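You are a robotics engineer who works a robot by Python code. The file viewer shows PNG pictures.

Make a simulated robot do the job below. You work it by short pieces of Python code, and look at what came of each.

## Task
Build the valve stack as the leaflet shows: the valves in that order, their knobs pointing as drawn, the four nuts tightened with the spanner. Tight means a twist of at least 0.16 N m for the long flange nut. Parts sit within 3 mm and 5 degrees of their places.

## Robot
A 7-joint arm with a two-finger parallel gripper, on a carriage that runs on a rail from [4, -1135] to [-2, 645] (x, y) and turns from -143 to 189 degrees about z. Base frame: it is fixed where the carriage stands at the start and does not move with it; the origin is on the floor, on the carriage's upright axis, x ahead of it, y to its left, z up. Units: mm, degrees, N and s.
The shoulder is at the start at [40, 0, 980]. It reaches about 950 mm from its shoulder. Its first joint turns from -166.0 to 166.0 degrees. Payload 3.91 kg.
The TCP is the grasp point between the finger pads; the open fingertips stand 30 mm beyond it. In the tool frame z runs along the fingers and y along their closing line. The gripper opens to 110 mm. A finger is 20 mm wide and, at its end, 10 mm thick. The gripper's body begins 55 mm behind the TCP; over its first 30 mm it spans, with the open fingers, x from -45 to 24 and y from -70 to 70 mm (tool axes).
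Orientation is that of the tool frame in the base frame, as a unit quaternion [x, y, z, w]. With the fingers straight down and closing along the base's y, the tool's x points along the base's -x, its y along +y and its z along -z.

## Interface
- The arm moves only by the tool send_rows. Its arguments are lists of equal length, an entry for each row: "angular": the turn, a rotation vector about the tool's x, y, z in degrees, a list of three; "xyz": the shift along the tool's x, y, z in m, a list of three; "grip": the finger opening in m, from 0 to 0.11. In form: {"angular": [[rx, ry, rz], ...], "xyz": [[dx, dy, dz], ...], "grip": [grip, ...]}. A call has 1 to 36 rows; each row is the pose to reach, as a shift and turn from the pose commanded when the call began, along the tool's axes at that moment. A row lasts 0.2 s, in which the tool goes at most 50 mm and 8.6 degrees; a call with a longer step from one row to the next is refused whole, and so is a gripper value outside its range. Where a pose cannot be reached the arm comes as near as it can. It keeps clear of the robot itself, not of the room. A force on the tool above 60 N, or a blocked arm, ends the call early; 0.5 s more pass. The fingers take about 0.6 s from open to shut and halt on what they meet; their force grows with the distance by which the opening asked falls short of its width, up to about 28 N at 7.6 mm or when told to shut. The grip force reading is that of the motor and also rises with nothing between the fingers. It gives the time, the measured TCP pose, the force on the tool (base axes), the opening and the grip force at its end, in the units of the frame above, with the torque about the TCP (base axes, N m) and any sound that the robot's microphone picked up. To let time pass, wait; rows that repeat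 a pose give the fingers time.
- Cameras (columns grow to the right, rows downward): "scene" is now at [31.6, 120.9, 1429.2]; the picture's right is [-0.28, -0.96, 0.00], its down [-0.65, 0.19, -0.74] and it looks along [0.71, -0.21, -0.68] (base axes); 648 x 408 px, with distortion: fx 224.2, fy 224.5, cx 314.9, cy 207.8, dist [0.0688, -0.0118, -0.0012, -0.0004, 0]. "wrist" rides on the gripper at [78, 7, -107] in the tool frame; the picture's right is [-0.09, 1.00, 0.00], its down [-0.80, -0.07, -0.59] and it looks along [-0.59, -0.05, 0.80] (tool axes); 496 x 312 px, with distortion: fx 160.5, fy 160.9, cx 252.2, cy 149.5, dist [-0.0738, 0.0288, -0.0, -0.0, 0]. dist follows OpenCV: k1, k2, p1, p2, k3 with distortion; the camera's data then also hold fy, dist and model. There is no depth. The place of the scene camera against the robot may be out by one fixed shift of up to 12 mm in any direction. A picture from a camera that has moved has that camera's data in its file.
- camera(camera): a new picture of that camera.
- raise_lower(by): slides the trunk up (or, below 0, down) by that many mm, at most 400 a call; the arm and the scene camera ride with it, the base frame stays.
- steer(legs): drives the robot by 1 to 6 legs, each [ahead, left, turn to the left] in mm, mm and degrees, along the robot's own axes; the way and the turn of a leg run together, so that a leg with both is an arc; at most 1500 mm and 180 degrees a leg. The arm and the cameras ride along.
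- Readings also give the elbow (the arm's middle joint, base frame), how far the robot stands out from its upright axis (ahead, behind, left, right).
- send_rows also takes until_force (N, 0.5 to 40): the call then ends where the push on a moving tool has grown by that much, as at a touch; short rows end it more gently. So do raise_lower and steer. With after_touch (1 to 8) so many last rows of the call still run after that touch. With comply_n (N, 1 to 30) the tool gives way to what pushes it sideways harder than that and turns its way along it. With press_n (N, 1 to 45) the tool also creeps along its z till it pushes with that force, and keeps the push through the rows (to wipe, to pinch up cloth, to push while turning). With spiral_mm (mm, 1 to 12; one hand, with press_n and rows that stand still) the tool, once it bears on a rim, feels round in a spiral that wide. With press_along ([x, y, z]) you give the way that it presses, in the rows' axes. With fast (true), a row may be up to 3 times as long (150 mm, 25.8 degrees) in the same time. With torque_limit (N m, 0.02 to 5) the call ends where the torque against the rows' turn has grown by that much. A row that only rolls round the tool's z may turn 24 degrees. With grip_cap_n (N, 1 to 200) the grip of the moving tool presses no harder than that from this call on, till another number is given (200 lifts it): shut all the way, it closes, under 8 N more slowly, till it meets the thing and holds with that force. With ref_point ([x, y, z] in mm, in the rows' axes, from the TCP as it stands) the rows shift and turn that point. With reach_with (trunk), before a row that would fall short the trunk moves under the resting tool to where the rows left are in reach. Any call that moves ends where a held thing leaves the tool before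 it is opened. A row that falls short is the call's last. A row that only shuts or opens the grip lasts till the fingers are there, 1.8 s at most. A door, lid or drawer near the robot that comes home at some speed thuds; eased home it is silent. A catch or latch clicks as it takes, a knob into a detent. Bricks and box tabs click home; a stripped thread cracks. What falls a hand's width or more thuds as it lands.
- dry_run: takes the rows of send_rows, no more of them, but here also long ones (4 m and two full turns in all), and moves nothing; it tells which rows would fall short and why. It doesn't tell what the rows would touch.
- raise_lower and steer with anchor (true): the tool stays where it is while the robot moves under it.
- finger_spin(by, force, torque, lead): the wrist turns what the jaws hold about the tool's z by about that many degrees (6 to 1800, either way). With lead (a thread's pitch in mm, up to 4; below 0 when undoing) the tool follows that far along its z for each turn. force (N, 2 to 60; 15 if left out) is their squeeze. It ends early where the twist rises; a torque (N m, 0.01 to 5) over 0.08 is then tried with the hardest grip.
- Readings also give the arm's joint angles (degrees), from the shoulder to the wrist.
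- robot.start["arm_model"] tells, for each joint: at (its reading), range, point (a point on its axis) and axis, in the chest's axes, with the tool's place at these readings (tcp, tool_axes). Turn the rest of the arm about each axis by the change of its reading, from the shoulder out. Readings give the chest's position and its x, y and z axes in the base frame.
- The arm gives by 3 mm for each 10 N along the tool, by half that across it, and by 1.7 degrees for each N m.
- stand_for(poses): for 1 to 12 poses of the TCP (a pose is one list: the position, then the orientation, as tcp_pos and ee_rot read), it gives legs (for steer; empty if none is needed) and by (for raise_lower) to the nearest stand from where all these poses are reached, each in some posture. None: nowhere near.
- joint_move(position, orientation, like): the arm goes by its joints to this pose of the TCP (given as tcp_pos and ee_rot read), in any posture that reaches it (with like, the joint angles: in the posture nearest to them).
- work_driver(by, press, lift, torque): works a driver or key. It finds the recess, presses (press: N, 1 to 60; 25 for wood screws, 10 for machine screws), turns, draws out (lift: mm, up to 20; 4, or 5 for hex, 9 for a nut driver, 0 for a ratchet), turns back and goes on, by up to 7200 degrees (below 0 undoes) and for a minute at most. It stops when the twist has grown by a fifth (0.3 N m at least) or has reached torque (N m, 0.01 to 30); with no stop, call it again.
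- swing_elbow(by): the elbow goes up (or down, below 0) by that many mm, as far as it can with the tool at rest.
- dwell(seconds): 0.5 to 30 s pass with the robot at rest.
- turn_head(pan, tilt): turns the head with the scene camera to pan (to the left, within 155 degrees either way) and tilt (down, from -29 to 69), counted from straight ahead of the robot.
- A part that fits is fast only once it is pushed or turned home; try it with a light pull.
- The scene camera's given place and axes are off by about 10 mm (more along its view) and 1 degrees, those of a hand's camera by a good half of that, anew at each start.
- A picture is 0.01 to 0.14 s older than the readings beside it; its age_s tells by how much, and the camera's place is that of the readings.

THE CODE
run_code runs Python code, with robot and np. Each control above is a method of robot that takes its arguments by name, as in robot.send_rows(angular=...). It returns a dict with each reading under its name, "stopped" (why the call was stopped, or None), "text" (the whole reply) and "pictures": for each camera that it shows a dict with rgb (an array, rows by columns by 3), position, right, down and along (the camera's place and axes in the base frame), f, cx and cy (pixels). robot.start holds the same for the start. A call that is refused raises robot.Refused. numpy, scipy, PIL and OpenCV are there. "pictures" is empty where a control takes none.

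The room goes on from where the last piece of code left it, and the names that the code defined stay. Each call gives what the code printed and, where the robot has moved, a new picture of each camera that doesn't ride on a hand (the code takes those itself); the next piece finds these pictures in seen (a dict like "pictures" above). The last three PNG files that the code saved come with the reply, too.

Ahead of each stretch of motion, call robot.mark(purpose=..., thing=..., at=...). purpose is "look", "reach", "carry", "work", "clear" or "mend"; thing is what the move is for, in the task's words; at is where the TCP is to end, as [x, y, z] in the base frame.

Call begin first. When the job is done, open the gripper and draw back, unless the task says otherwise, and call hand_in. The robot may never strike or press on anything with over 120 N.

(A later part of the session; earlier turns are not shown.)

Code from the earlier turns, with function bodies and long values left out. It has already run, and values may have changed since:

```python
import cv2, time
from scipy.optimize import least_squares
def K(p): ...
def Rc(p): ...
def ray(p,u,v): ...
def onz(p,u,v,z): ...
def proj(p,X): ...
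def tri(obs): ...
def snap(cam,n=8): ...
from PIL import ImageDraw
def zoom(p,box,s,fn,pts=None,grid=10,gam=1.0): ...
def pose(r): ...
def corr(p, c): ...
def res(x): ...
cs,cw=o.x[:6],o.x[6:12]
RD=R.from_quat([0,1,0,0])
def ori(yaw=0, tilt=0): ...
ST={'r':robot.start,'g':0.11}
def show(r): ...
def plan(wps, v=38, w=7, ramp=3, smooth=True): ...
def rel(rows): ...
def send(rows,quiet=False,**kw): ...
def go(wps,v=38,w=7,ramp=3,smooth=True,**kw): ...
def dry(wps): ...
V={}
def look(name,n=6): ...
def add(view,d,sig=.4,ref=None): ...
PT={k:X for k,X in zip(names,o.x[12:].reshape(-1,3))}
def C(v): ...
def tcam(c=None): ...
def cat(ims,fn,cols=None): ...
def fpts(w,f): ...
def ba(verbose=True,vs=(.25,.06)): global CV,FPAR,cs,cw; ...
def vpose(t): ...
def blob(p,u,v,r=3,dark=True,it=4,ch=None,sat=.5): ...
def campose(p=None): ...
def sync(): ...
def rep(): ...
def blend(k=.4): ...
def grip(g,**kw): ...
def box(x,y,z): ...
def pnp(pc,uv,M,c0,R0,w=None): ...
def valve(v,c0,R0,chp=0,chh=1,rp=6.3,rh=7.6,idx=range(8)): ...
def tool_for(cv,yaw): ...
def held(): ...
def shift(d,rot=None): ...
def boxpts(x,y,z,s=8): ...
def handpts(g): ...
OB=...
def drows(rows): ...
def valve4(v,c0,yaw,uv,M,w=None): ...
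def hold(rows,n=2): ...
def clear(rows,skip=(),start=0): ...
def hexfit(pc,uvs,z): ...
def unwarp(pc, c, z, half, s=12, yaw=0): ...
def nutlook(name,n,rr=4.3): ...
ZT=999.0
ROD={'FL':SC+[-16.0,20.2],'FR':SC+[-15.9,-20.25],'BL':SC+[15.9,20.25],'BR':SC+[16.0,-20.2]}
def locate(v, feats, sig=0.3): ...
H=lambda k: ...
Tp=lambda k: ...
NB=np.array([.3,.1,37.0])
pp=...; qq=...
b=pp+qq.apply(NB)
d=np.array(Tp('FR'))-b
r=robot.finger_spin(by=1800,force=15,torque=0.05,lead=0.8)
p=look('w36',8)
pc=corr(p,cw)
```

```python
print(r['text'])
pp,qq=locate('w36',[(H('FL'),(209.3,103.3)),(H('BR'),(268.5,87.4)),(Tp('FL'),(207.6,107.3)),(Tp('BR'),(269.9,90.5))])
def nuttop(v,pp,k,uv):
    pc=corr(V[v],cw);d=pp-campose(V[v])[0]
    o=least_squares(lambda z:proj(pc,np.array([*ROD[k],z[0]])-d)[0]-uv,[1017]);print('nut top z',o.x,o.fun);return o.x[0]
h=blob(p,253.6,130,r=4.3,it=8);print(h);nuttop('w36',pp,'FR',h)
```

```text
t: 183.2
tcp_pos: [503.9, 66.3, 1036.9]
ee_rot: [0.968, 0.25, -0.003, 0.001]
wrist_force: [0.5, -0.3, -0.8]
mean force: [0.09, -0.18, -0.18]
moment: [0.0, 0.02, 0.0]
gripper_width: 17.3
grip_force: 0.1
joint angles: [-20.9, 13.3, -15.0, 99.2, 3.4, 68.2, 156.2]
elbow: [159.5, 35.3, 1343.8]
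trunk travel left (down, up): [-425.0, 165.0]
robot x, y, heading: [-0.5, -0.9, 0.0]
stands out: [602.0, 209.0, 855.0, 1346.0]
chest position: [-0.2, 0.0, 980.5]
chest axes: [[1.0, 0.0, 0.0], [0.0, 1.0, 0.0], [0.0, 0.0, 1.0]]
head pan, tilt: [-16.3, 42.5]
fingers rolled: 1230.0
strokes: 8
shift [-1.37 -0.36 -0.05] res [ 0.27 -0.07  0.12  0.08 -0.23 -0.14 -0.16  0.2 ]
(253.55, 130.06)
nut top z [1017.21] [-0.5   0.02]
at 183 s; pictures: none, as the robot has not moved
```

```python
r=robot.finger_spin(by=720,force=15,torque=0.05,lead=0.8);ST['r']=r;show(r);sync();ST['g']=r['gripper_width']/1000
print(ST['p'],(ST['R']*RD.inv()).as_euler('xyz',degrees=True))
p=look('w37',8);pc=corr(p,cw)
zoom(p,(190,80,320,170),11,'b.png',proj(pc,[f(k) for k in ROD for f in(H,Tp)]+[(*ROD['FR'],ZT+18.3)]),grid=5)
```

```text
{'t': 210.1, 'stopped': 'the twist at the wrist rose to the torque asked for', 'tcp_pos': [504.6, 65.9, 1034.2], 'ee_rot': [-0.157, 0.988, -0.001, 0.001], 'wrist_force': [0.1, 0.1, 0.1], 'moment': [-0.03, -0.02, 0.03], 'gripper_width': 17.3, 'grip_force': 0.1, 'joint angles': [-3.9, 12.8, 5.0, 99.7, -1.3, 67.3, -8.8]}
   ['mean force: [-0.17, 0.06, 0.01]', 'fingers rolled: 184.0', 'strokes: 4', 'stopped: the twist at the wrist rose to the torque asked for']
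[ 505.15   65.6  1033.46] [-0.09 -0.18 17.93]
at 210 s; pictures: scene, b.png
```

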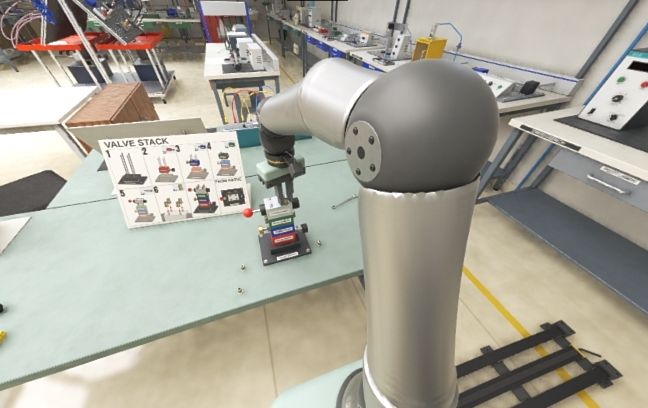

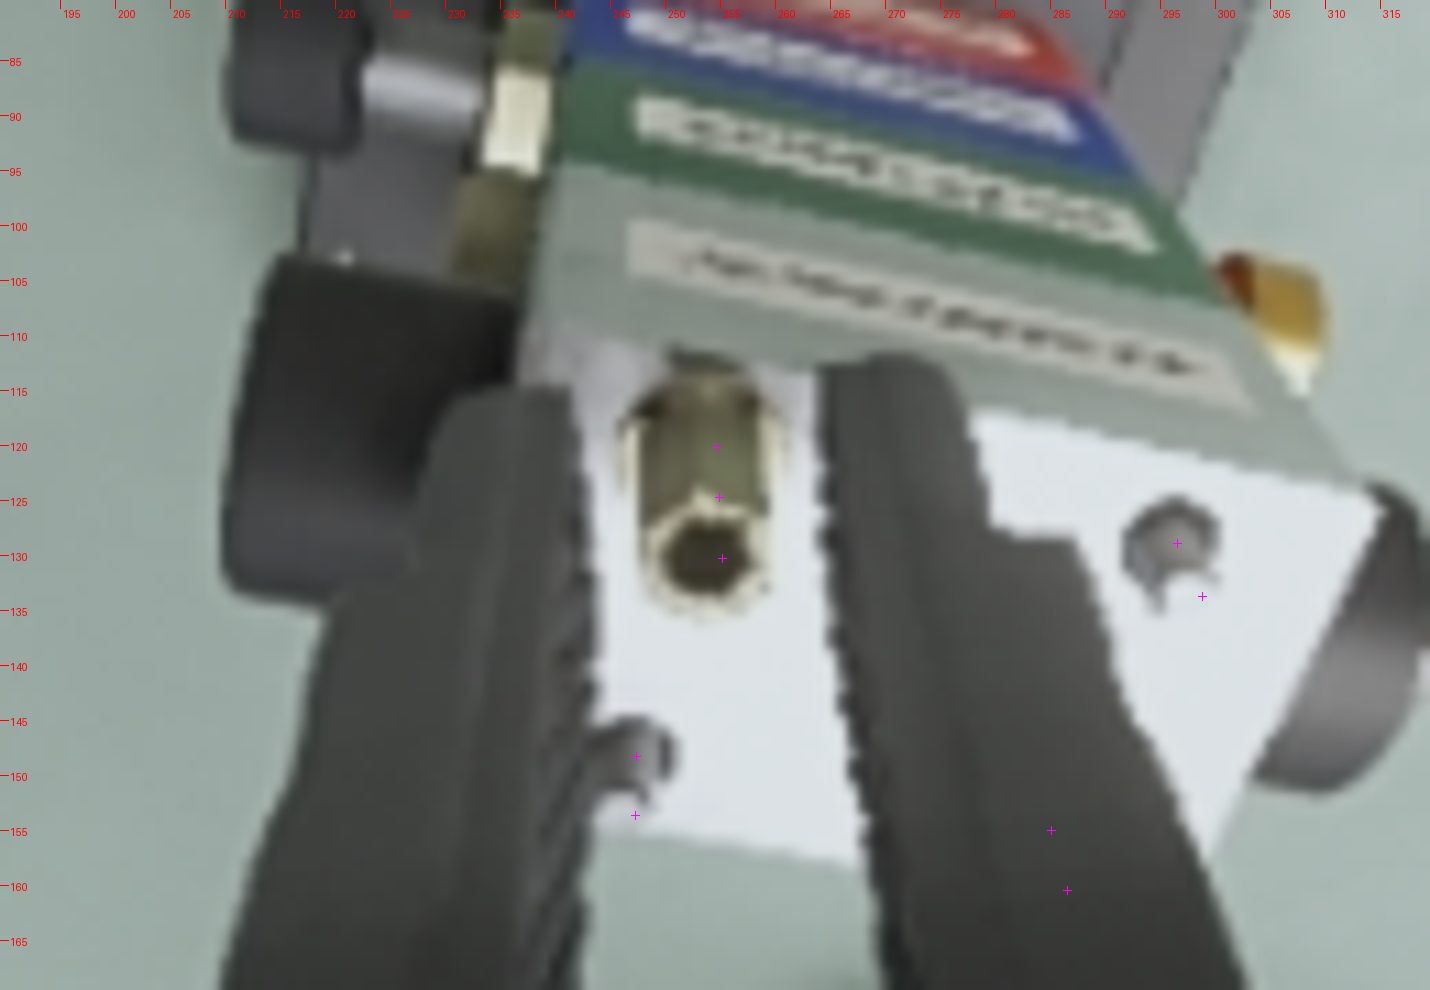

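```python
OB['rods']=((497,542),(60,113),(990,1018))
robot.mark(purpose='clear',thing='first nut',at=[503,66,1060])
n=PT['n4']
rows=plan([(ST['p']+[-1,0,26],ori(19),.02),((485,5,1066),ori(38),.028),((478,-40,1000),ori(55),.028),((n[0]-1,n[1]-2,885),ori(60),.028)],v=30,w=7.5)
assert clear(rows,start=3)>=7
robot.mark(purpose='reach',thing='second nut',at=[n[0],n[1],837])
send(rows);rep()
def nuthover(name,n):
    p=look(name,8);pc=corr(p,cw);h=blob(p,*proj(pc,n)[0],r=3.4,it=10);X=onz(pc,*h,817.7);print(h,X)
    im=unwarp(pc,X,817.7,12,30);d=ImageDraw.Draw(im)
    # hexagon direction from the 6th harmonic of the rim's brightness
    a=np.radians(np.arange(0,360,2));best=[]
    for r_ in(4.9,5.3,5.7):
        uv=proj(pc,X+np.c_[r_*np.cos(a),r_*np.sin(a),0*a]).astype(np.float32)
        g=cv2.remap(pc['rgb'].astype(np.float32).mean(2),uv[None,:,0],uv[None,:,1],cv2.INTER_CUBIC)[0]
        z=(g*np.exp(6j*a)).mean();best.append(z)
    print('vertex dir',[(round(np.degrees(np.angle(z))/6,1),round(abs(z),1)) for z in best])
    av=np.degrees(np.angle(sum(best)))/6
    for k in range(6):
        t=np.radians(av+60*k);x,y=360-30*5.77*np.sin(t),360-30*5.77*np.cos(t);d.ellipse([x-4,y-4,x+4,y+4],outline='red')
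    im.save('a.png');return X,av
X,av=nuthover('w38',n)
```

```text
13 rows {'rods': (21, 3), 'stack': (31, 12), 'base': (23, 12), 'table': (55, 12), 'kr': (30, 12), 'plug': (29, 12), 'cap': (15, 12)}
{'t': 213.2, 'stopped': None, 'tcp_pos': [483.3, -33.0, 888.3], 'ee_rot': [-0.5, 0.866, -0.002, 0.002], 'wrist_force': [0.2, -0.3, -0.4], 'moment': [0.0, 0.02, -0.02], 'gripper_width': 28.4, 'grip_force': 0.0, 'joint angles': [7.4, 19.9, 3.9, 116.0, -1.9, 43.9, -62.3]}
   ["joints allow a turn about the tool's z of: [290.0, -160.0]"]
   meas-cmd [ 1.38 -1.23  3.3 ] [-0.08 -0.31  0.  ]
   cam-cmd [0.34 0.39 2.97] [-0.03 -0.27 -0.09] tcp [482.26 -31.38 887.97]
(253.16, 108.08) [483.08 -29.97 817.7 ]
vertex dir [(np.float64(-28.0), np.float64(8.3)), (np.float64(-27.0), np.float64(7.2)), (np.float64(-26.0), np.float64(4.9))]
at 213 s; pictures: scene, a.png
```

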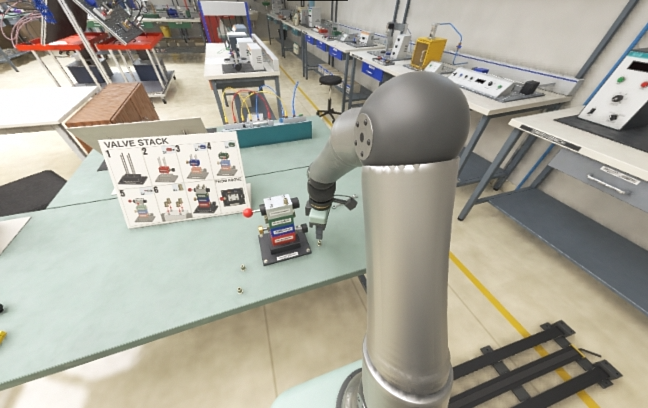

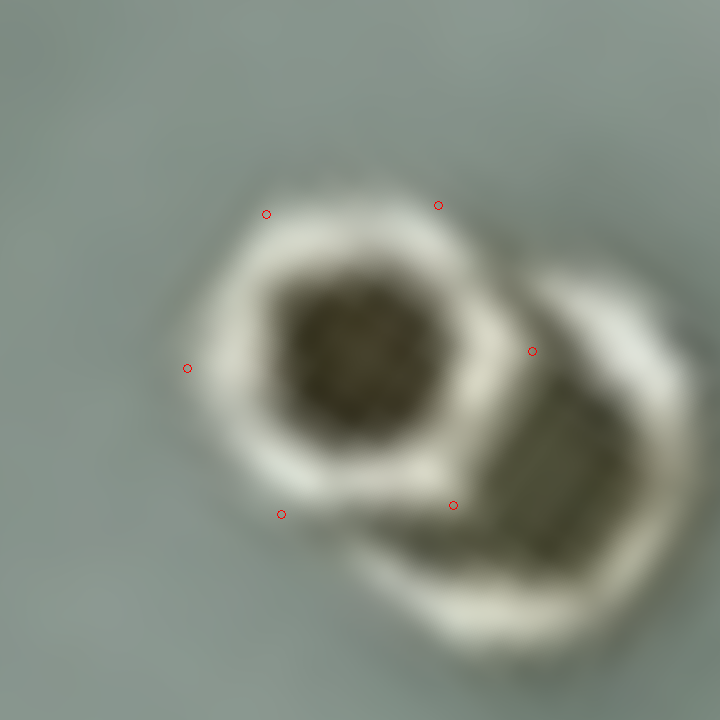

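```python
blend(.35);n=X
rows=plan([((n[0],n[1],850),ori(35),.022),((n[0],n[1],837),ori(33),.02)],v=9,w=6,ramp=3)
assert clear(rows)>=5
send(rows);rep()
X,t=nutlook('w39',n)
```

```text
9 rows {'rods': (46, 0), 'stack': (26, 3), 'base': (11, 5), 'table': (7, 8), 'kr': (18, 8), 'plug': (19, 4), 'cap': (12, 2)}
{'t': 215.5, 'stopped': None, 'tcp_pos': [481.9, -29.8, 837.1], 'ee_rot': [-0.284, 0.959, 0.0, 0.0], 'wrist_force': [0.3, -0.4, 1.0], 'moment': [-0.02, 0.01, 0.0], 'gripper_width': 19.9, 'grip_force': 0.1, 'joint angles': [2.4, 25.3, -1.7, 117.7, 1.3, 36.9, -38.0]}
   ["joints allow a turn about the tool's z of: [260.0, -190.0]"]
   meas-cmd [-1.18  0.17  0.1 ] [ 0.    0.   -0.01]
   cam-cmd [-0.79 -1.3   0.31] [ 0.02  0.   -0.1 ] tcp [482.29 -31.27 837.31]
hole px (253.13, 130.03) world [482.76 -31.47 817.7 ] in tool [-0.28 -0.43 19.61]
at 216 s; pictures: scene, a.png
```

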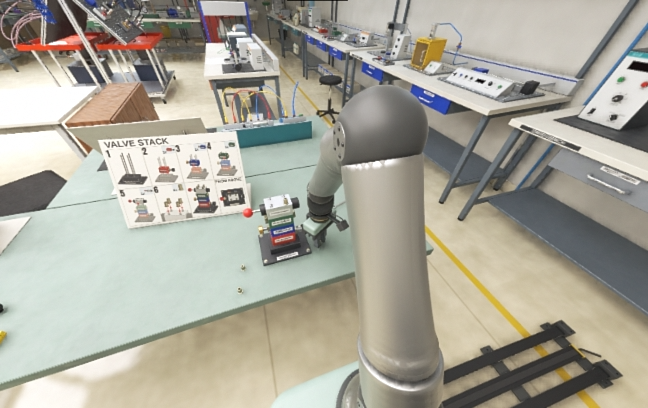

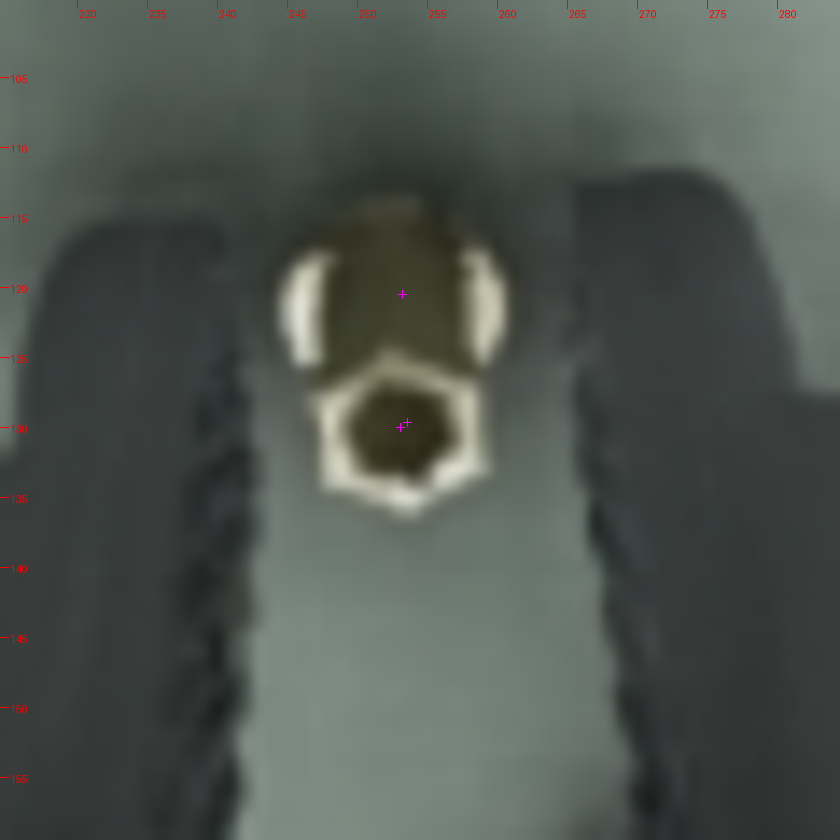

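```python
blend(.35)
grip(0.0)
X,t=nutlook('w39g',X);NB=t+[0,0,18.2]
k='BR';tip=ROD[k]
robot.mark(purpose='carry',thing='second nut',at=[tip[0],tip[1],1040])
rows=plan([((480,-40,930),ori(33),None),((500,-15,1058),ori(33),None),((tip[0]-3,tip[1]-8,1068),ori(33),None),((tip[0],tip[1],1060),ori(33),None)],v=34,ramp=4)
assert clear(rows)>=6
send(rows);rep()
p=look('w40',8);pc=corr(p,cw)
N=lambda k:(*ROD[k],1017.1)
zoom(p,(215,80,335,160),12,'b.png',proj(pc,[f(k) for k in('FL','BL','BR') for f in(H,Tp)]+[N('FR')]),grid=5)
```

```text
{'t': 216.1, 'stopped': None, 'tcp_pos': [481.9, -29.8, 837.1], 'ee_rot': [-0.284, 0.959, 0.0, 0.0], 'wrist_force': [0.2, -0.2, 0.0], 'moment': [0.01, -0.01, 0.0], 'gripper_width': 9.2, 'grip_force': 27.8, 'joint angles': [2.4, 25.3, -1.7, 117.7, 1.3, 36.9, -38.0]}
   ['mean force: [0.02, -0.06, -0.22]', "joints allow a turn about the tool's z of: [260.0, -190.0]"]
   meas-cmd [-0.9   0.62 -0.01] [-0.01 -0.    0.03]
hole px (253.81, 130.39) world [482.75 -30.83 817.7 ] in tool [-0.62  0.11 19.51]
13 rows {'rods': (12, 12), 'stack': (30, 0), 'base': (22, 0), 'table': (13, 0), 'kr': (24, 0), 'plug': (22, 0), 'cap': (14, 2)}
{'t': 219.2, 'stopped': None, 'tcp_pos': [534.5, 67.6, 1061.7], 'ee_rot': [-0.284, 0.959, 0.0, 0.0], 'wrist_force': [-0.3, 0.0, -0.9], 'moment': [-0.01, 0.02, 0.01], 'gripper_width': 9.2, 'grip_force': 28.2, 'joint angles': [-5.6, 16.4, 2.7, 90.5, -0.8, 73.1, -24.5]}
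   ["joints allow a turn about the tool's z of: [210.0, -150.0]"]
   meas-cmd [-1.   1.1  1.7] [ 0.    0.   -0.01]
   cam-cmd [-1.15  1.05  0.27] [ 0.1   0.   -0.04] tcp [ 534.35   67.55 1060.27]
at 219 s; pictures: scene, a.png, b.png
```

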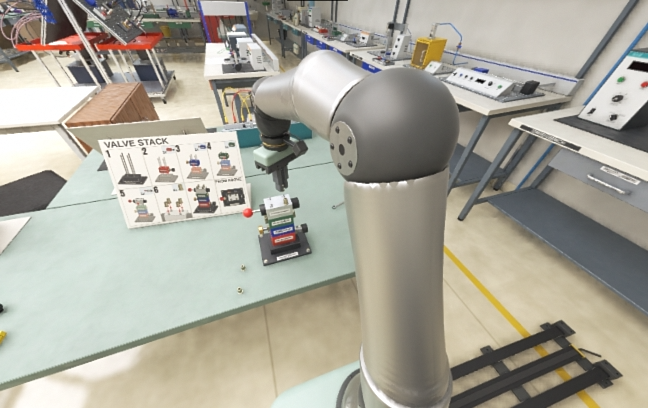

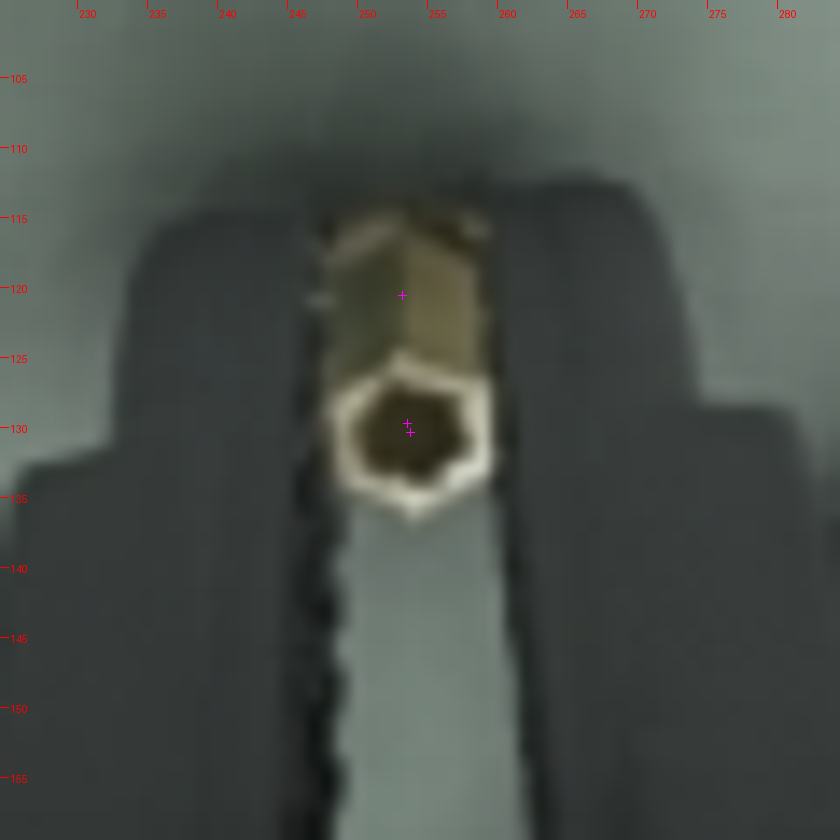

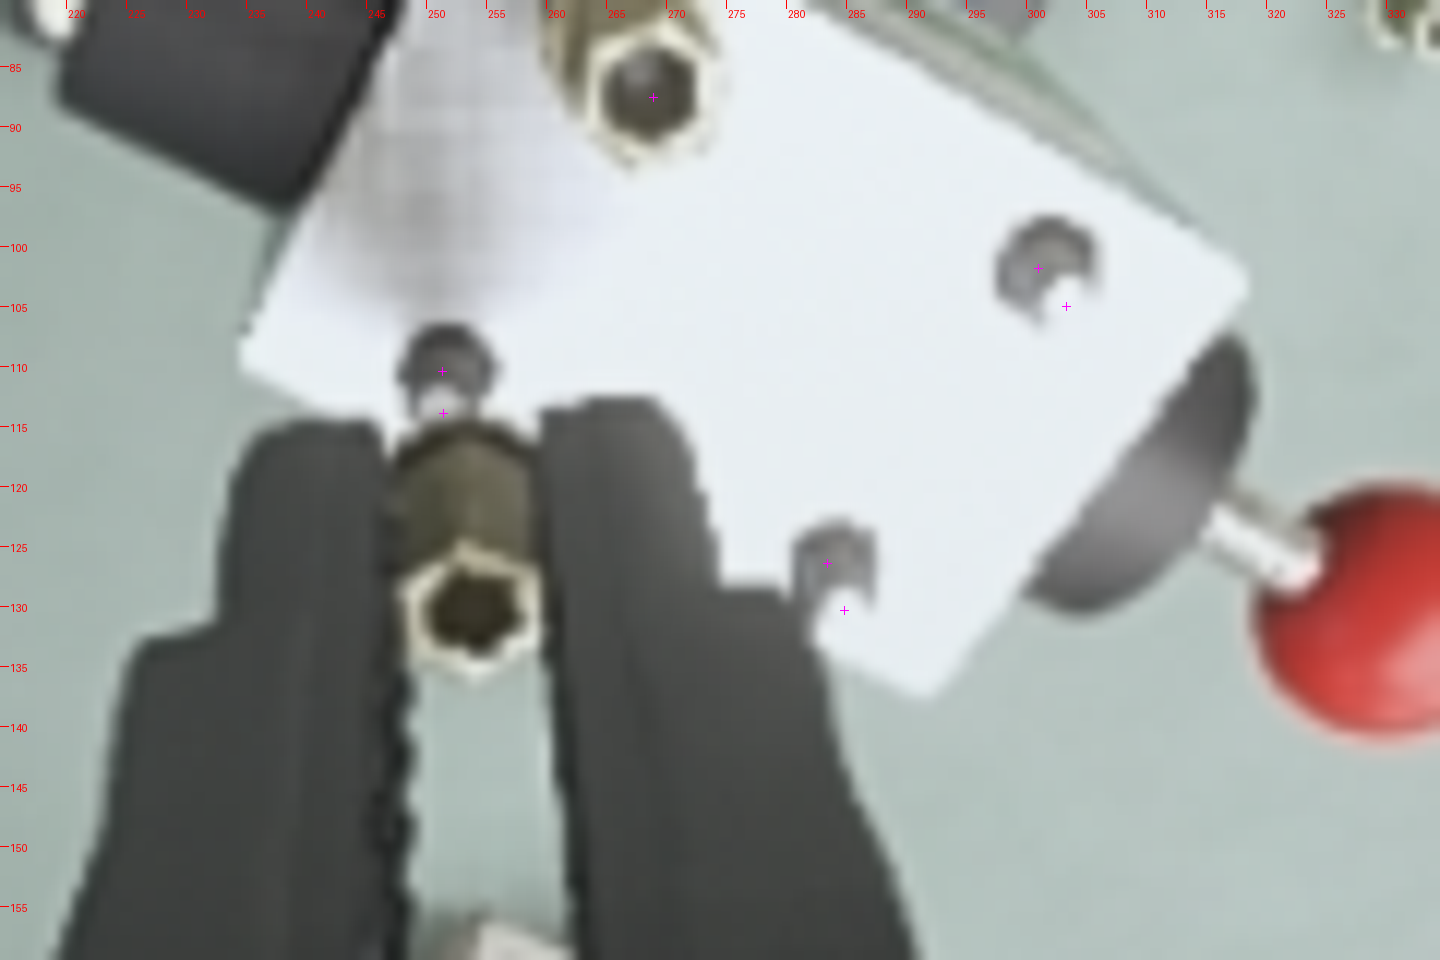

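```python
H=lambda k:(ROD[k][0],ROD[k][1]+.5,ZT)
pp,qq=locate('w40',[(Tp('BR'),(251.3,113.6)),(H('BR'),(251.7,110.4)),(H('FL'),(301.7,101.8)),(Tp('FL'),(303.4,104.9)),(H('BL'),(283.8,126.5)),(Tp('BL'),(284.6,130.5)),(N('FR'),(268.6,87.3))])
b=pp+qq.apply(NB);d=np.array(Tp(k))-b;print(pp,'nut bottom',b,'to rod',d)
go([shift([d[0]*.7,d[1]*.7,-5]),shift([d[0]*.7,d[1]*.7,d[2]+3])],v=4,ramp=2,smooth=False);rep()
p=look('w41',8);pc=corr(p,cw)
zoom(p,(215,80,335,160),12,'b.png',proj(pc,[f(k) for k in('FL','BL','BR') for f in(H,Tp)]+[N('FR')]),grid=5)
```

```text
shift [ 0.27  0.37 -0.48] res [-0.04  0.14 -0.08  0.08 -0.29  0.09 -0.01 -0.07 -0.02  0.01  0.22 -0.25  0.21  0.  ]
[ 534.62   67.92 1059.79] nut bottom [ 535.08   68.42 1022.08] to rod [  0.42  -1.92 -14.28]
{'t': 220.5, 'stopped': None, 'tcp_pos': [536.0, 66.8, 1048.9], 'ee_rot': [-0.284, 0.959, 0.0, 0.0], 'wrist_force': [0.1, 0.0, 0.2], 'moment': [-0.01, -0.02, -0.01], 'gripper_width': 9.2, 'grip_force': 27.7, 'joint angles': [-5.4, 16.8, 2.7, 91.8, -0.8, 71.4, -24.7]}
   ["joints allow a turn about the tool's z of: [210.0, -200.0]"]
   meas-cmd [0.2  1.64 0.18] [ 0.    0.   -0.01]
   cam-cmd [ 0.23  2.54 -0.96] [ 0.04 -0.03 -0.06] tcp [ 536.03   67.7  1047.76]
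at 221 s; pictures: scene, b.png
```

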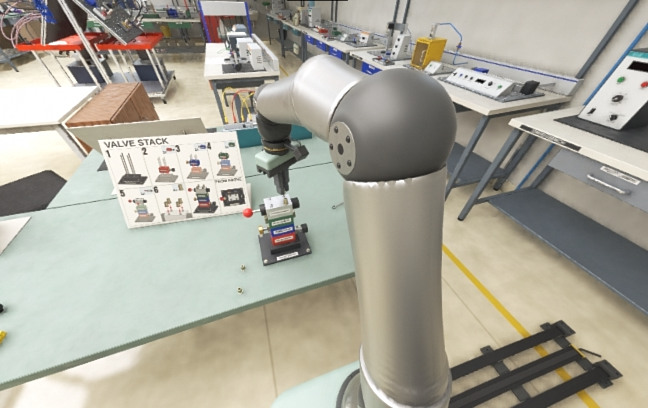

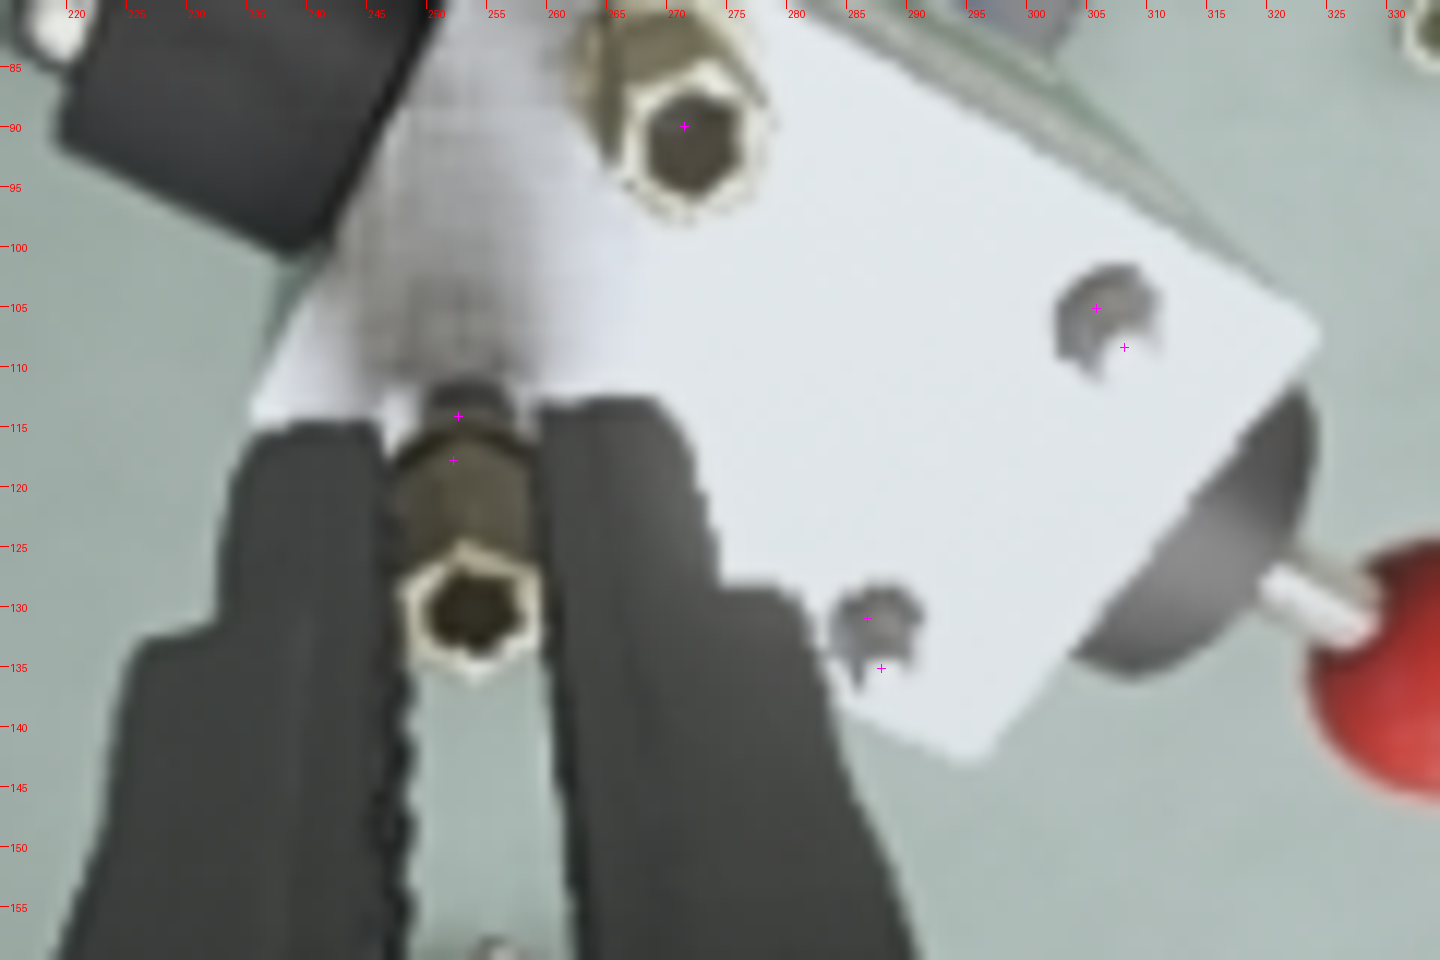

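```python
pp,qq=locate('w41',[(H('FL'),(306.7,106.1)),(Tp('FL'),(308.7,109.5)),(H('BL'),(287.4,132.0)),(Tp('BL'),(288.5,136.5)),(N('FR'),(272.2,91.6))])
b=pp+qq.apply(NB);d=np.array(Tp(k))-b;print(pp,'nut bottom',b,'to rod',d)
def seat(d,b):
    z0=campose()[0][2]
    go([shift([d[0]*.6,d[1]*.6,-1]),shift([d[0]*.6,d[1]*.6,d[2]-8.5])],v=1.5,ramp=1,smooth=False,until_force=3);rep()
    print('nut bottom z',b[2]+campose()[0][2]-z0)
if np.hypot(*d[:2])<1.3: seat(d,b)
```

```text
shift [-0.51 -0.9  -0.6 ] res [-0.21  0.19  0.15  0.17 -0.1   0.04  0.05 -0.22  0.04 -0.24]
[ 535.52   66.8  1047.16] nut bottom [ 536.     67.25 1009.44] to rod [-0.5  -0.75 -1.64]
{'t': 222.7, 'stopped': "stopped in row 8: the force on the tool changed by as much as was asked; the commanded pose now lies on the row's line, as far along as the tool got", 'tcp_pos': [533.5, 65.4, 1040.9], 'ee_rot': [-0.284, 0.959, 0.0, 0.0], 'wrist_force': [-0.5, 0.6, -0.6], 'moment': [0.01, -0.01, 0.01], 'gripper_width': 9.2, 'grip_force': 28.0, 'joint angles': [-5.4, 17.1, 2.7, 92.7, -0.8, 70.2, -24.7]}
   ["joints allow a turn about the tool's z of: [210.0, -200.0]", "stopped in row 8: the force on the tool changed by as much as was asked; the commanded pose now lies on the row's line, as far along as the tool got"]
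   meas-cmd [0. 0. 0.] [0. 0. 0.]
   cam-cmd [3.28 0.81 0.17] [ 0.1   0.   -0.08] tcp [ 536.78   66.21 1041.07]
nut bottom z 1002.7475514797557
at 223 s; pictures: scene
```

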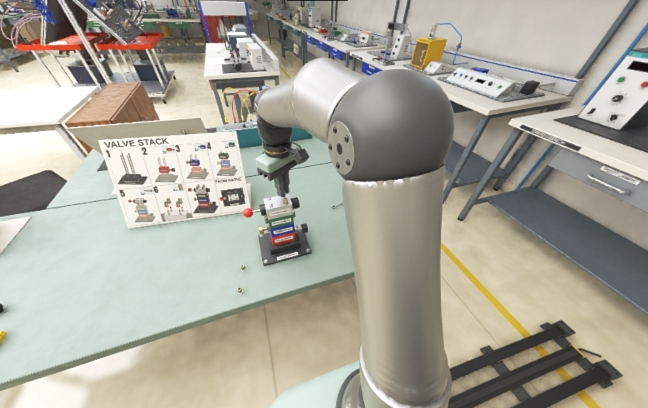

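```python
def spin(by=1800):
    r=robot.finger_spin(by=by,force=15,torque=0.05,lead=0.8);ST['r']=r;show(r)
    p1,q1=campose();p2,q2=pose(r);ST['p']=(p1+p2)/2;ST['R']=q1;ST['g']=r['gripper_width']/1000
    print(ST['p'],(ST['R']*RD.inv()).as_euler('xyz',degrees=True));return r
robot.mark(purpose='work',thing='second nut',at=[535.5,66.5,1036])
r=spin()
p=look('w42',8);pc=corr(p,cw)
zoom(p,(180,60,330,175),9,'b.png',proj(pc,[f(k) for k in('FL','BL') for f in(H,Tp)]+[N('FR'),N('BR')]),grid=5)
```

```text
{'t': 285.1, 'stopped': None, 'tcp_pos': [536.6, 66.7, 1038.8], 'ee_rot': [0.981, 0.196, 0.006, -0.006], 'wrist_force': [0.0, -0.8, -0.2], 'moment': [0.0, 0.03, 0.02], 'gripper_width': 17.3, 'grip_force': 0.1, 'joint angles': [-24.9, 18.0, -22.2, 93.3, 8.0, 69.5, 158.3]}
   ['mean force: [0.11, 0.08, 0.18]', 'fingers rolled: 1270.0', 'strokes: 8']
[ 536.68   66.9  1038.47] [  -0.61    0.92 -157.39]
at 285 s; pictures: scene, b.png
```

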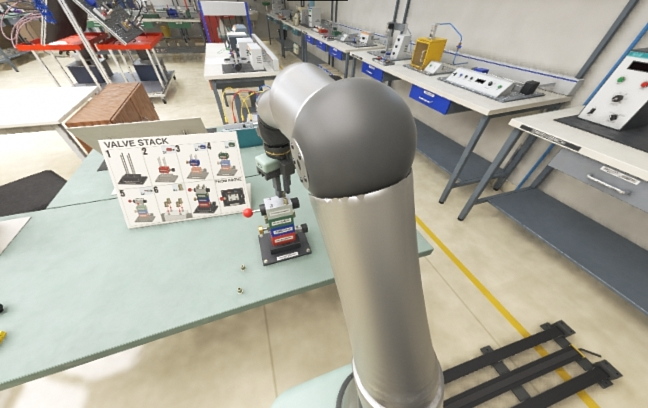

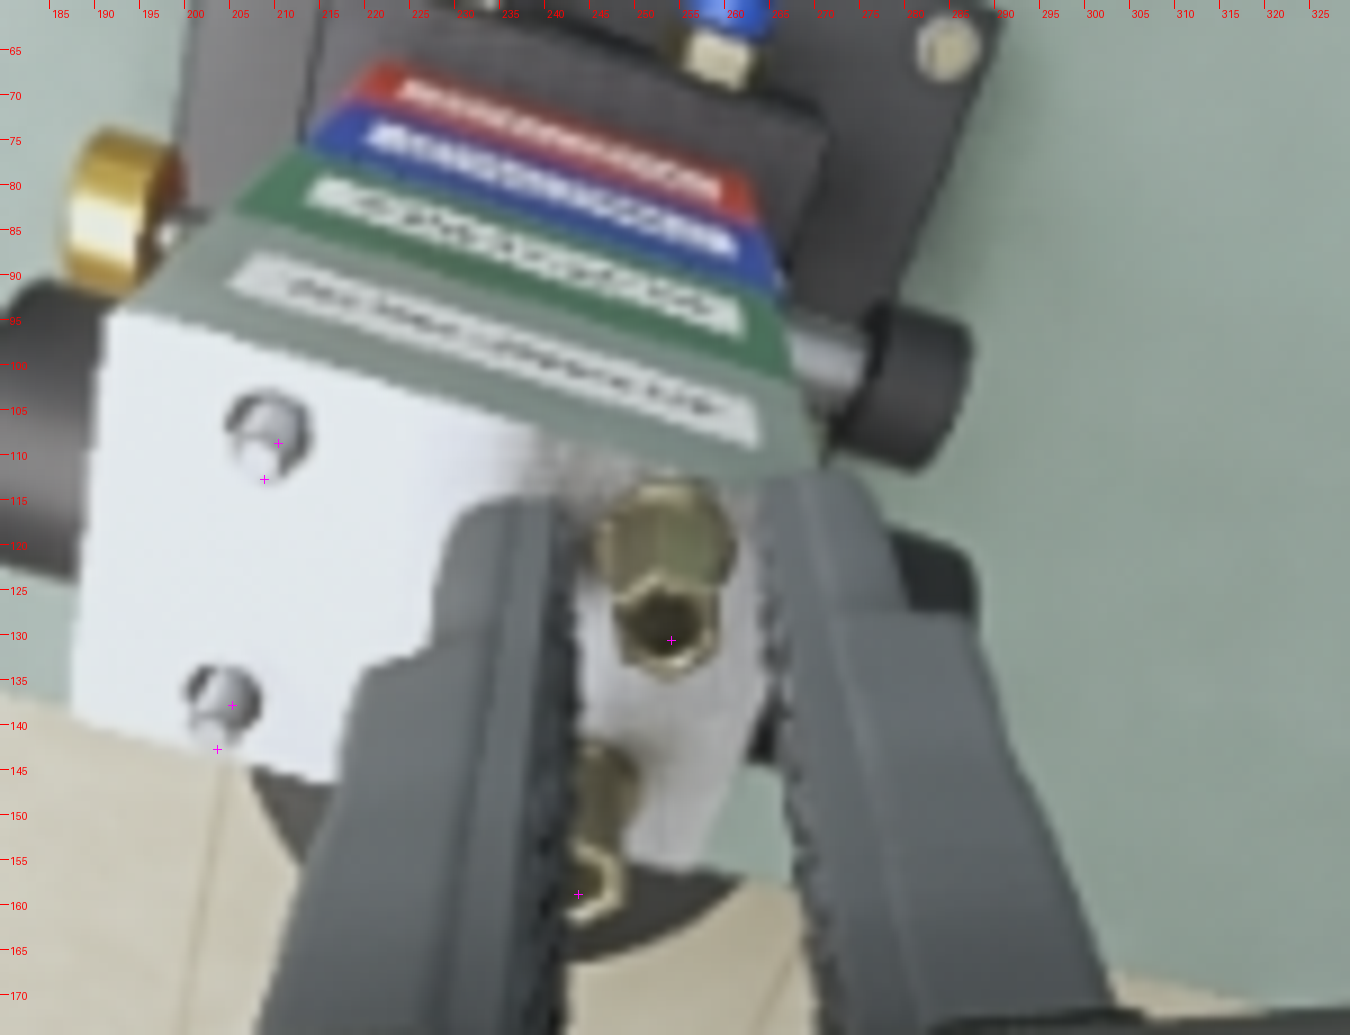

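```python
r=spin(720)
p=look('w43',8);pc=corr(p,cw)
zoom(p,(180,60,330,175),9,'b.png',proj(pc,[f(k) for k in('FL','BL') for f in(H,Tp)]+[N('FR'),N('BR')]),grid=5)
```

```text
{'t': 304.5, 'stopped': 'the twist at the wrist rose to the torque asked for', 'tcp_pos': [536.2, 66.2, 1038.4], 'ee_rot': [0.58, 0.815, 0.006, -0.003], 'wrist_force': [0.2, 0.0, -0.4], 'moment': [-0.02, 0.03, 0.02], 'gripper_width': 17.3, 'grip_force': 0.0, 'joint angles': [-14.2, 17.3, -8.7, 93.1, 3.5, 69.5, 75.5]}
   ['mean force: [-0.07, -0.12, 0.14]', 'fingers rolled: 134.0', 'strokes: 3', 'stopped: the twist at the wrist rose to the torque asked for']
[ 536.67   66.07 1038.41] [  0.35   0.63 -70.9 ]
at 305 s; pictures: scene, b.png
```

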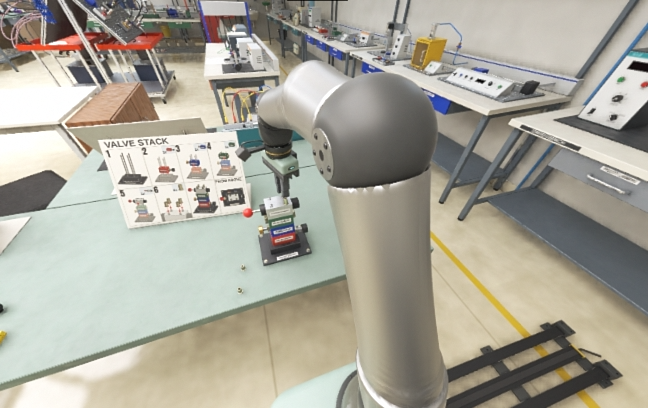

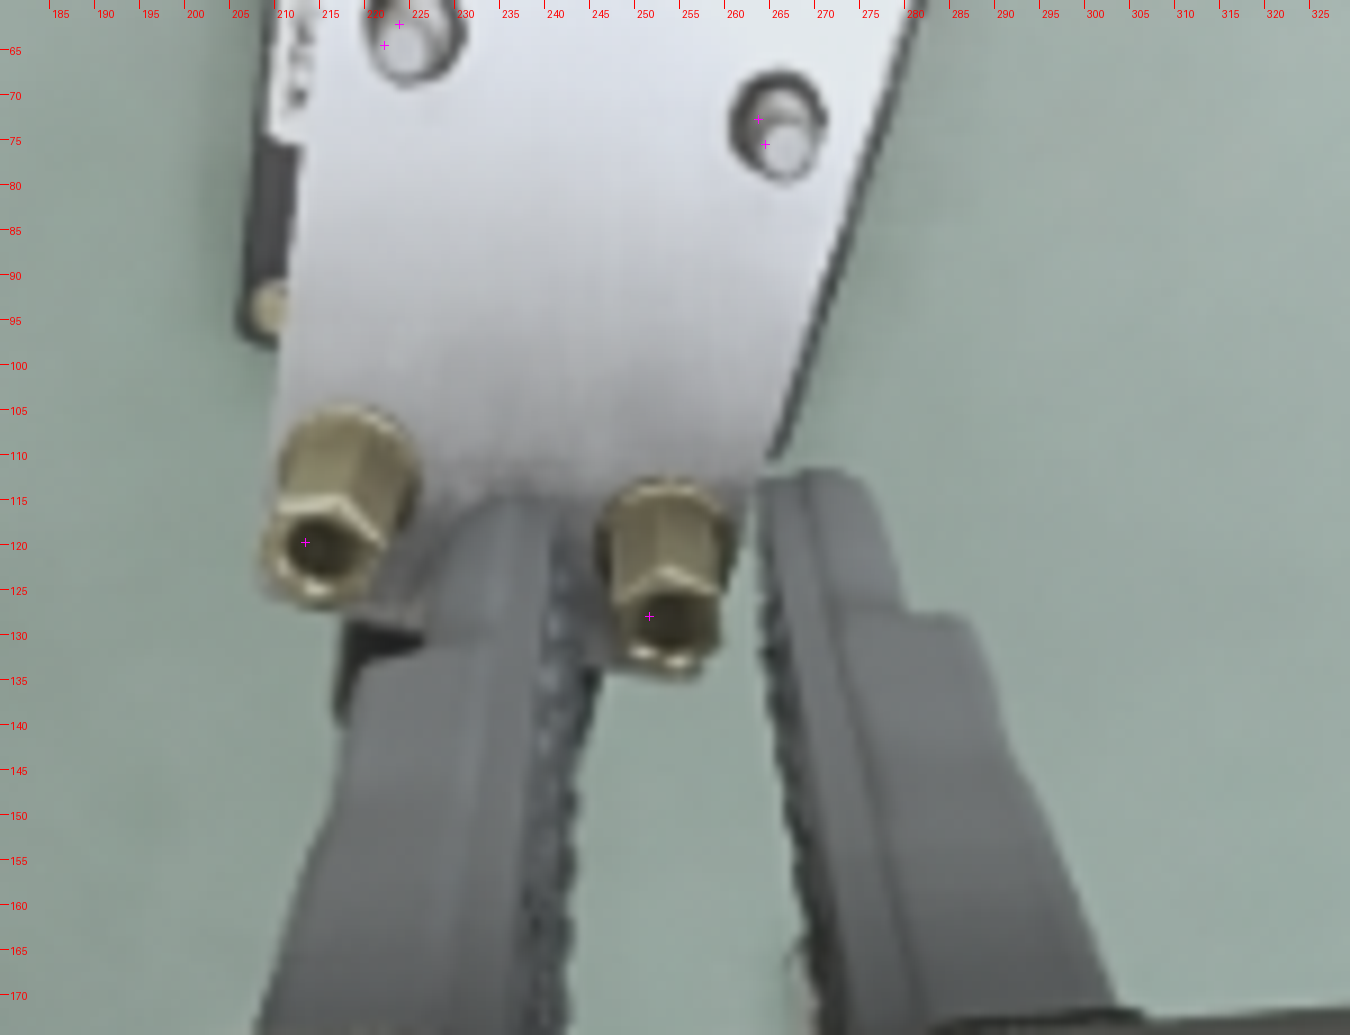

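```python
HEX={'FR':17.9,'BR':-70.9}
robot.mark(purpose='clear',thing='second nut',at=[536,66,1062])
n=PT['n2']
rows=plan([(ST['p']+[0,0,25],ori(-70),.02),((495,160,1072),ori(-52),.028),((462,232,1005),ori(-38),.028),((n[0]-1,n[1]+1,885),ori(-35),.028)],v=32,w=7.5)
assert clear(rows,start=2)>=7
robot.mark(purpose='reach',thing='third nut',at=[n[0],n[1],837])
send(rows);rep()
X,av=nuthover('w44',n)
```

```text
14 rows {'rods': (20, 2), 'stack': (38, 2), 'base': (37, 13), 'table': (55, 13), 'kb': (35, 13), 'plug': (49, 13), 'cap': (41, 13), 'ball': (10, 13)}
{'t': 307.7, 'stopped': None, 'tcp_pos': [465.3, 227.2, 886.2], 'ee_rot': [0.3, 0.954, -0.001, 0.001], 'wrist_force': [-0.3, -0.4, -0.9], 'moment': [-0.03, 0.03, -0.03], 'gripper_width': 28.3, 'grip_force': 0.0, 'joint angles': [-26.0, 24.8, 2.6, 108.5, -1.7, 46.8, 64.4]}
   ["joints allow a turn about the tool's z of: [160.0, -290.0]"]
   meas-cmd [ 1.23 -0.54  1.2 ] [-0.14 -0.07  0.09]
   cam-cmd [ 1.42 -1.34  1.28] [-0.17 -0.12  0.1 ] tcp [465.49 226.4  886.28]
(252.92, 107.55) [465.88 226.18 817.7 ]
vertex dir [(np.float64(-23.3), np.float64(4.9)), (np.float64(-24.0), np.float64(4.7)), (np.float64(-25.5), np.float64(4.3))]
at 308 s; pictures: scene, a.png
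```

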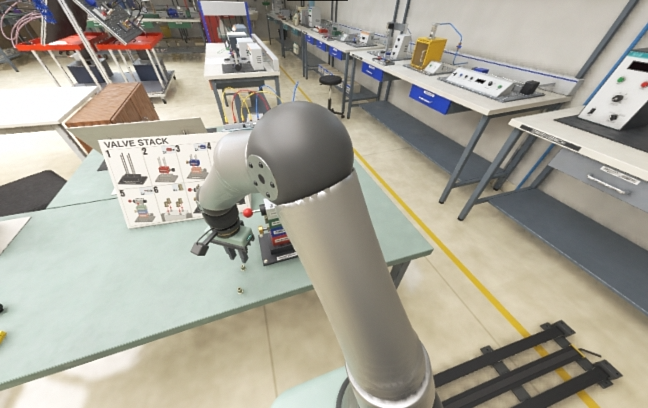

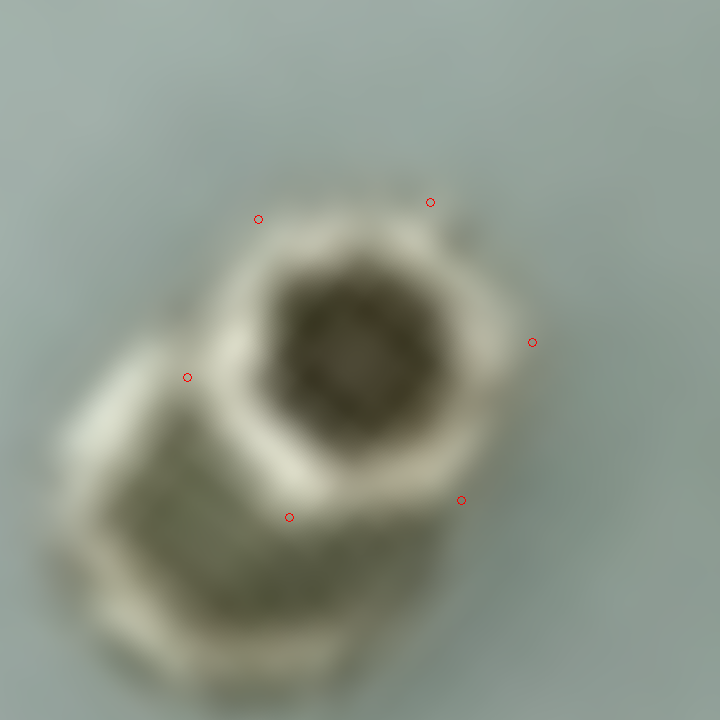

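```python
blend(.35);n=X
rows=plan([((n[0],n[1],850),ori(-25),.022),((n[0],n[1],837),ori(-24),.02)],v=9,w=6,ramp=3)
assert clear(rows)>=5
send(rows);rep()
X,t=nutlook('w45',n)
```

```text
8 rows {'stack': (45, 7), 'base': (31, 5), 'table': (7, 7), 'kb': (20, 3), 'plug': (48, 3), 'cap': (40, 2), 'ball': (8, 1)}
{'t': 309.9, 'stopped': None, 'tcp_pos': [465.5, 224.9, 836.5], 'ee_rot': [0.21, 0.978, 0.002, 0.001], 'wrist_force': [-0.4, 0.3, 0.3], 'moment': [0.0, 0.02, 0.02], 'gripper_width': 20.7, 'grip_force': 0.0, 'joint angles': [-24.0, 29.6, 4.8, 110.3, -3.4, 40.0, 54.9]}
   ["joints allow a turn about the tool's z of: [170.0, -270.0]"]
   meas-cmd [-0.38 -1.28 -0.5 ] [ 0.2  -0.16 -0.24]
   cam-cmd [-0.04 -0.69 -0.55] [ 0.21 -0.07 -0.16] tcp [465.84 225.49 836.45]
hole px (254.04, 129.42) world [465.39 226.2  817.7 ] in tool [ 0.7   0.39 18.75]
at 310 s; pictures: scene, a.png
```

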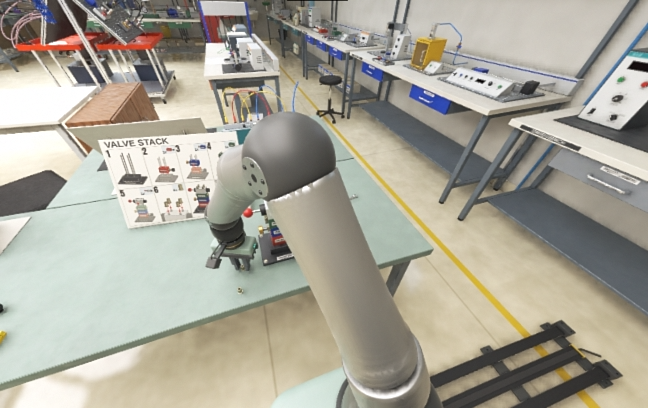

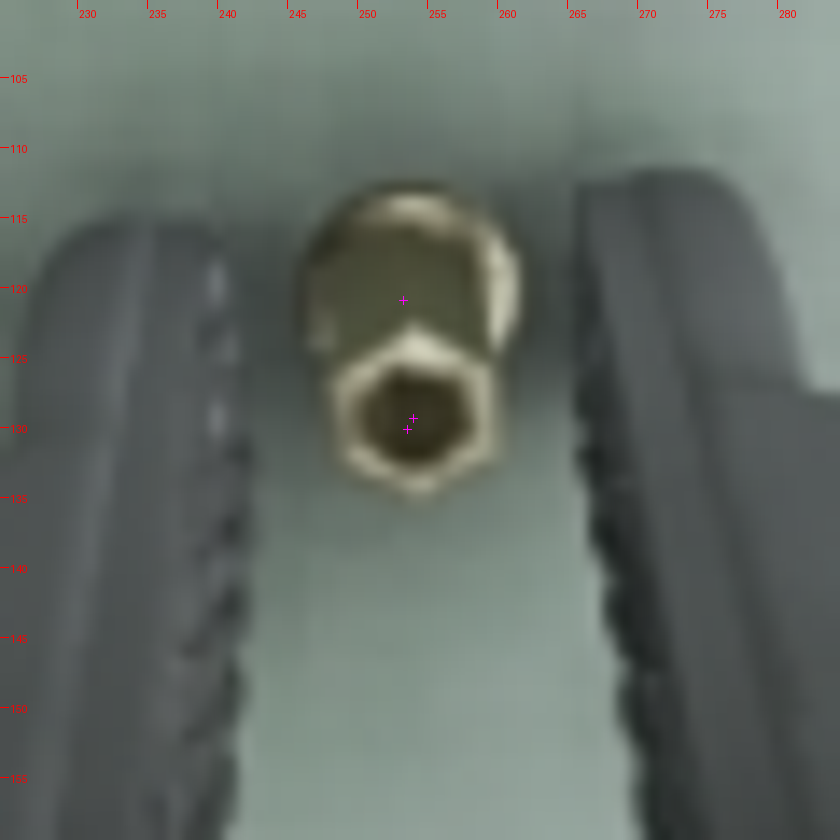

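```python
blend(.35)
grip(0.0)
X,t=nutlook('w45g',X);NB=t+[0,0,18.2]
k='BL';tip=ROD[k]
robot.mark(purpose='carry',thing='third nut',at=[tip[0],tip[1],1040])
rows=plan([((457,234,930),ori(-22),None),((480,205,1055),ori(-5),None),((tip[0]-5,tip[1]+9,1068),ori(18),None),((tip[0],tip[1],1060),ori(20),None)],v=34,ramp=4)
assert clear(rows)>=6
send(rows);rep()
p=look('w46',8);pc=corr(p,cw)
zoom(p,(195,70,315,160),12,'b.png',proj(pc,[f(k) for k in('FL','BL') for f in(H,Tp)]+[N('FR'),N('BR')]),grid=5)
```

```text
{'t': 310.5, 'stopped': None, 'tcp_pos': [465.5, 224.9, 836.5], 'ee_rot': [0.21, 0.978, 0.002, 0.001], 'wrist_force': [-0.6, 0.2, -0.5], 'moment': [-0.03, 0.02, -0.03], 'gripper_width': 9.2, 'grip_force': 27.9, 'joint angles': [-24.0, 29.6, 4.8, 110.3, -3.4, 40.0, 54.9]}
   ['mean force: [-0.42, -0.08, 0.28]', "joints allow a turn about the tool's z of: [170.0, -270.0]"]
   meas-cmd [-0.37 -1.04 -0.31] [ 0.13 -0.13 -0.18]
hole px (254.71, 129.65) world [465.75 226.57 817.7 ] in tool [ 0.44  0.92 18.76]
14 rows {'rods': (12, 13), 'stack': (30, 13), 'base': (41, 0), 'table': (13, 0), 'kb': (22, 0), 'plug': (50, 0), 'cap': (34, 13), 'ball': (11, 0)}
{'t': 313.7, 'stopped': None, 'tcp_pos': [533.5, 108.5, 1059.2], 'ee_rot': [-0.175, 0.985, -0.002, 0.0], 'wrist_force': [0.3, -0.6, 0.6], 'moment': [0.04, 0.01, 0.01], 'gripper_width': 9.2, 'grip_force': 27.9, 'joint angles': [-7.1, 17.5, 6.8, 89.3, -2.4, 73.3, -5.8]}
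   ["joints allow a turn about the tool's z of: [190.0, -210.0]"]
   meas-cmd [-1.9   1.55 -0.8 ] [-0.23 -0.04  0.15]
   cam-cmd [-1.4   1.76 -0.33] [-0.23 -0.11  0.03] tcp [ 534.    108.71 1059.67]
at 314 s; pictures: scene, a.png, b.png
```

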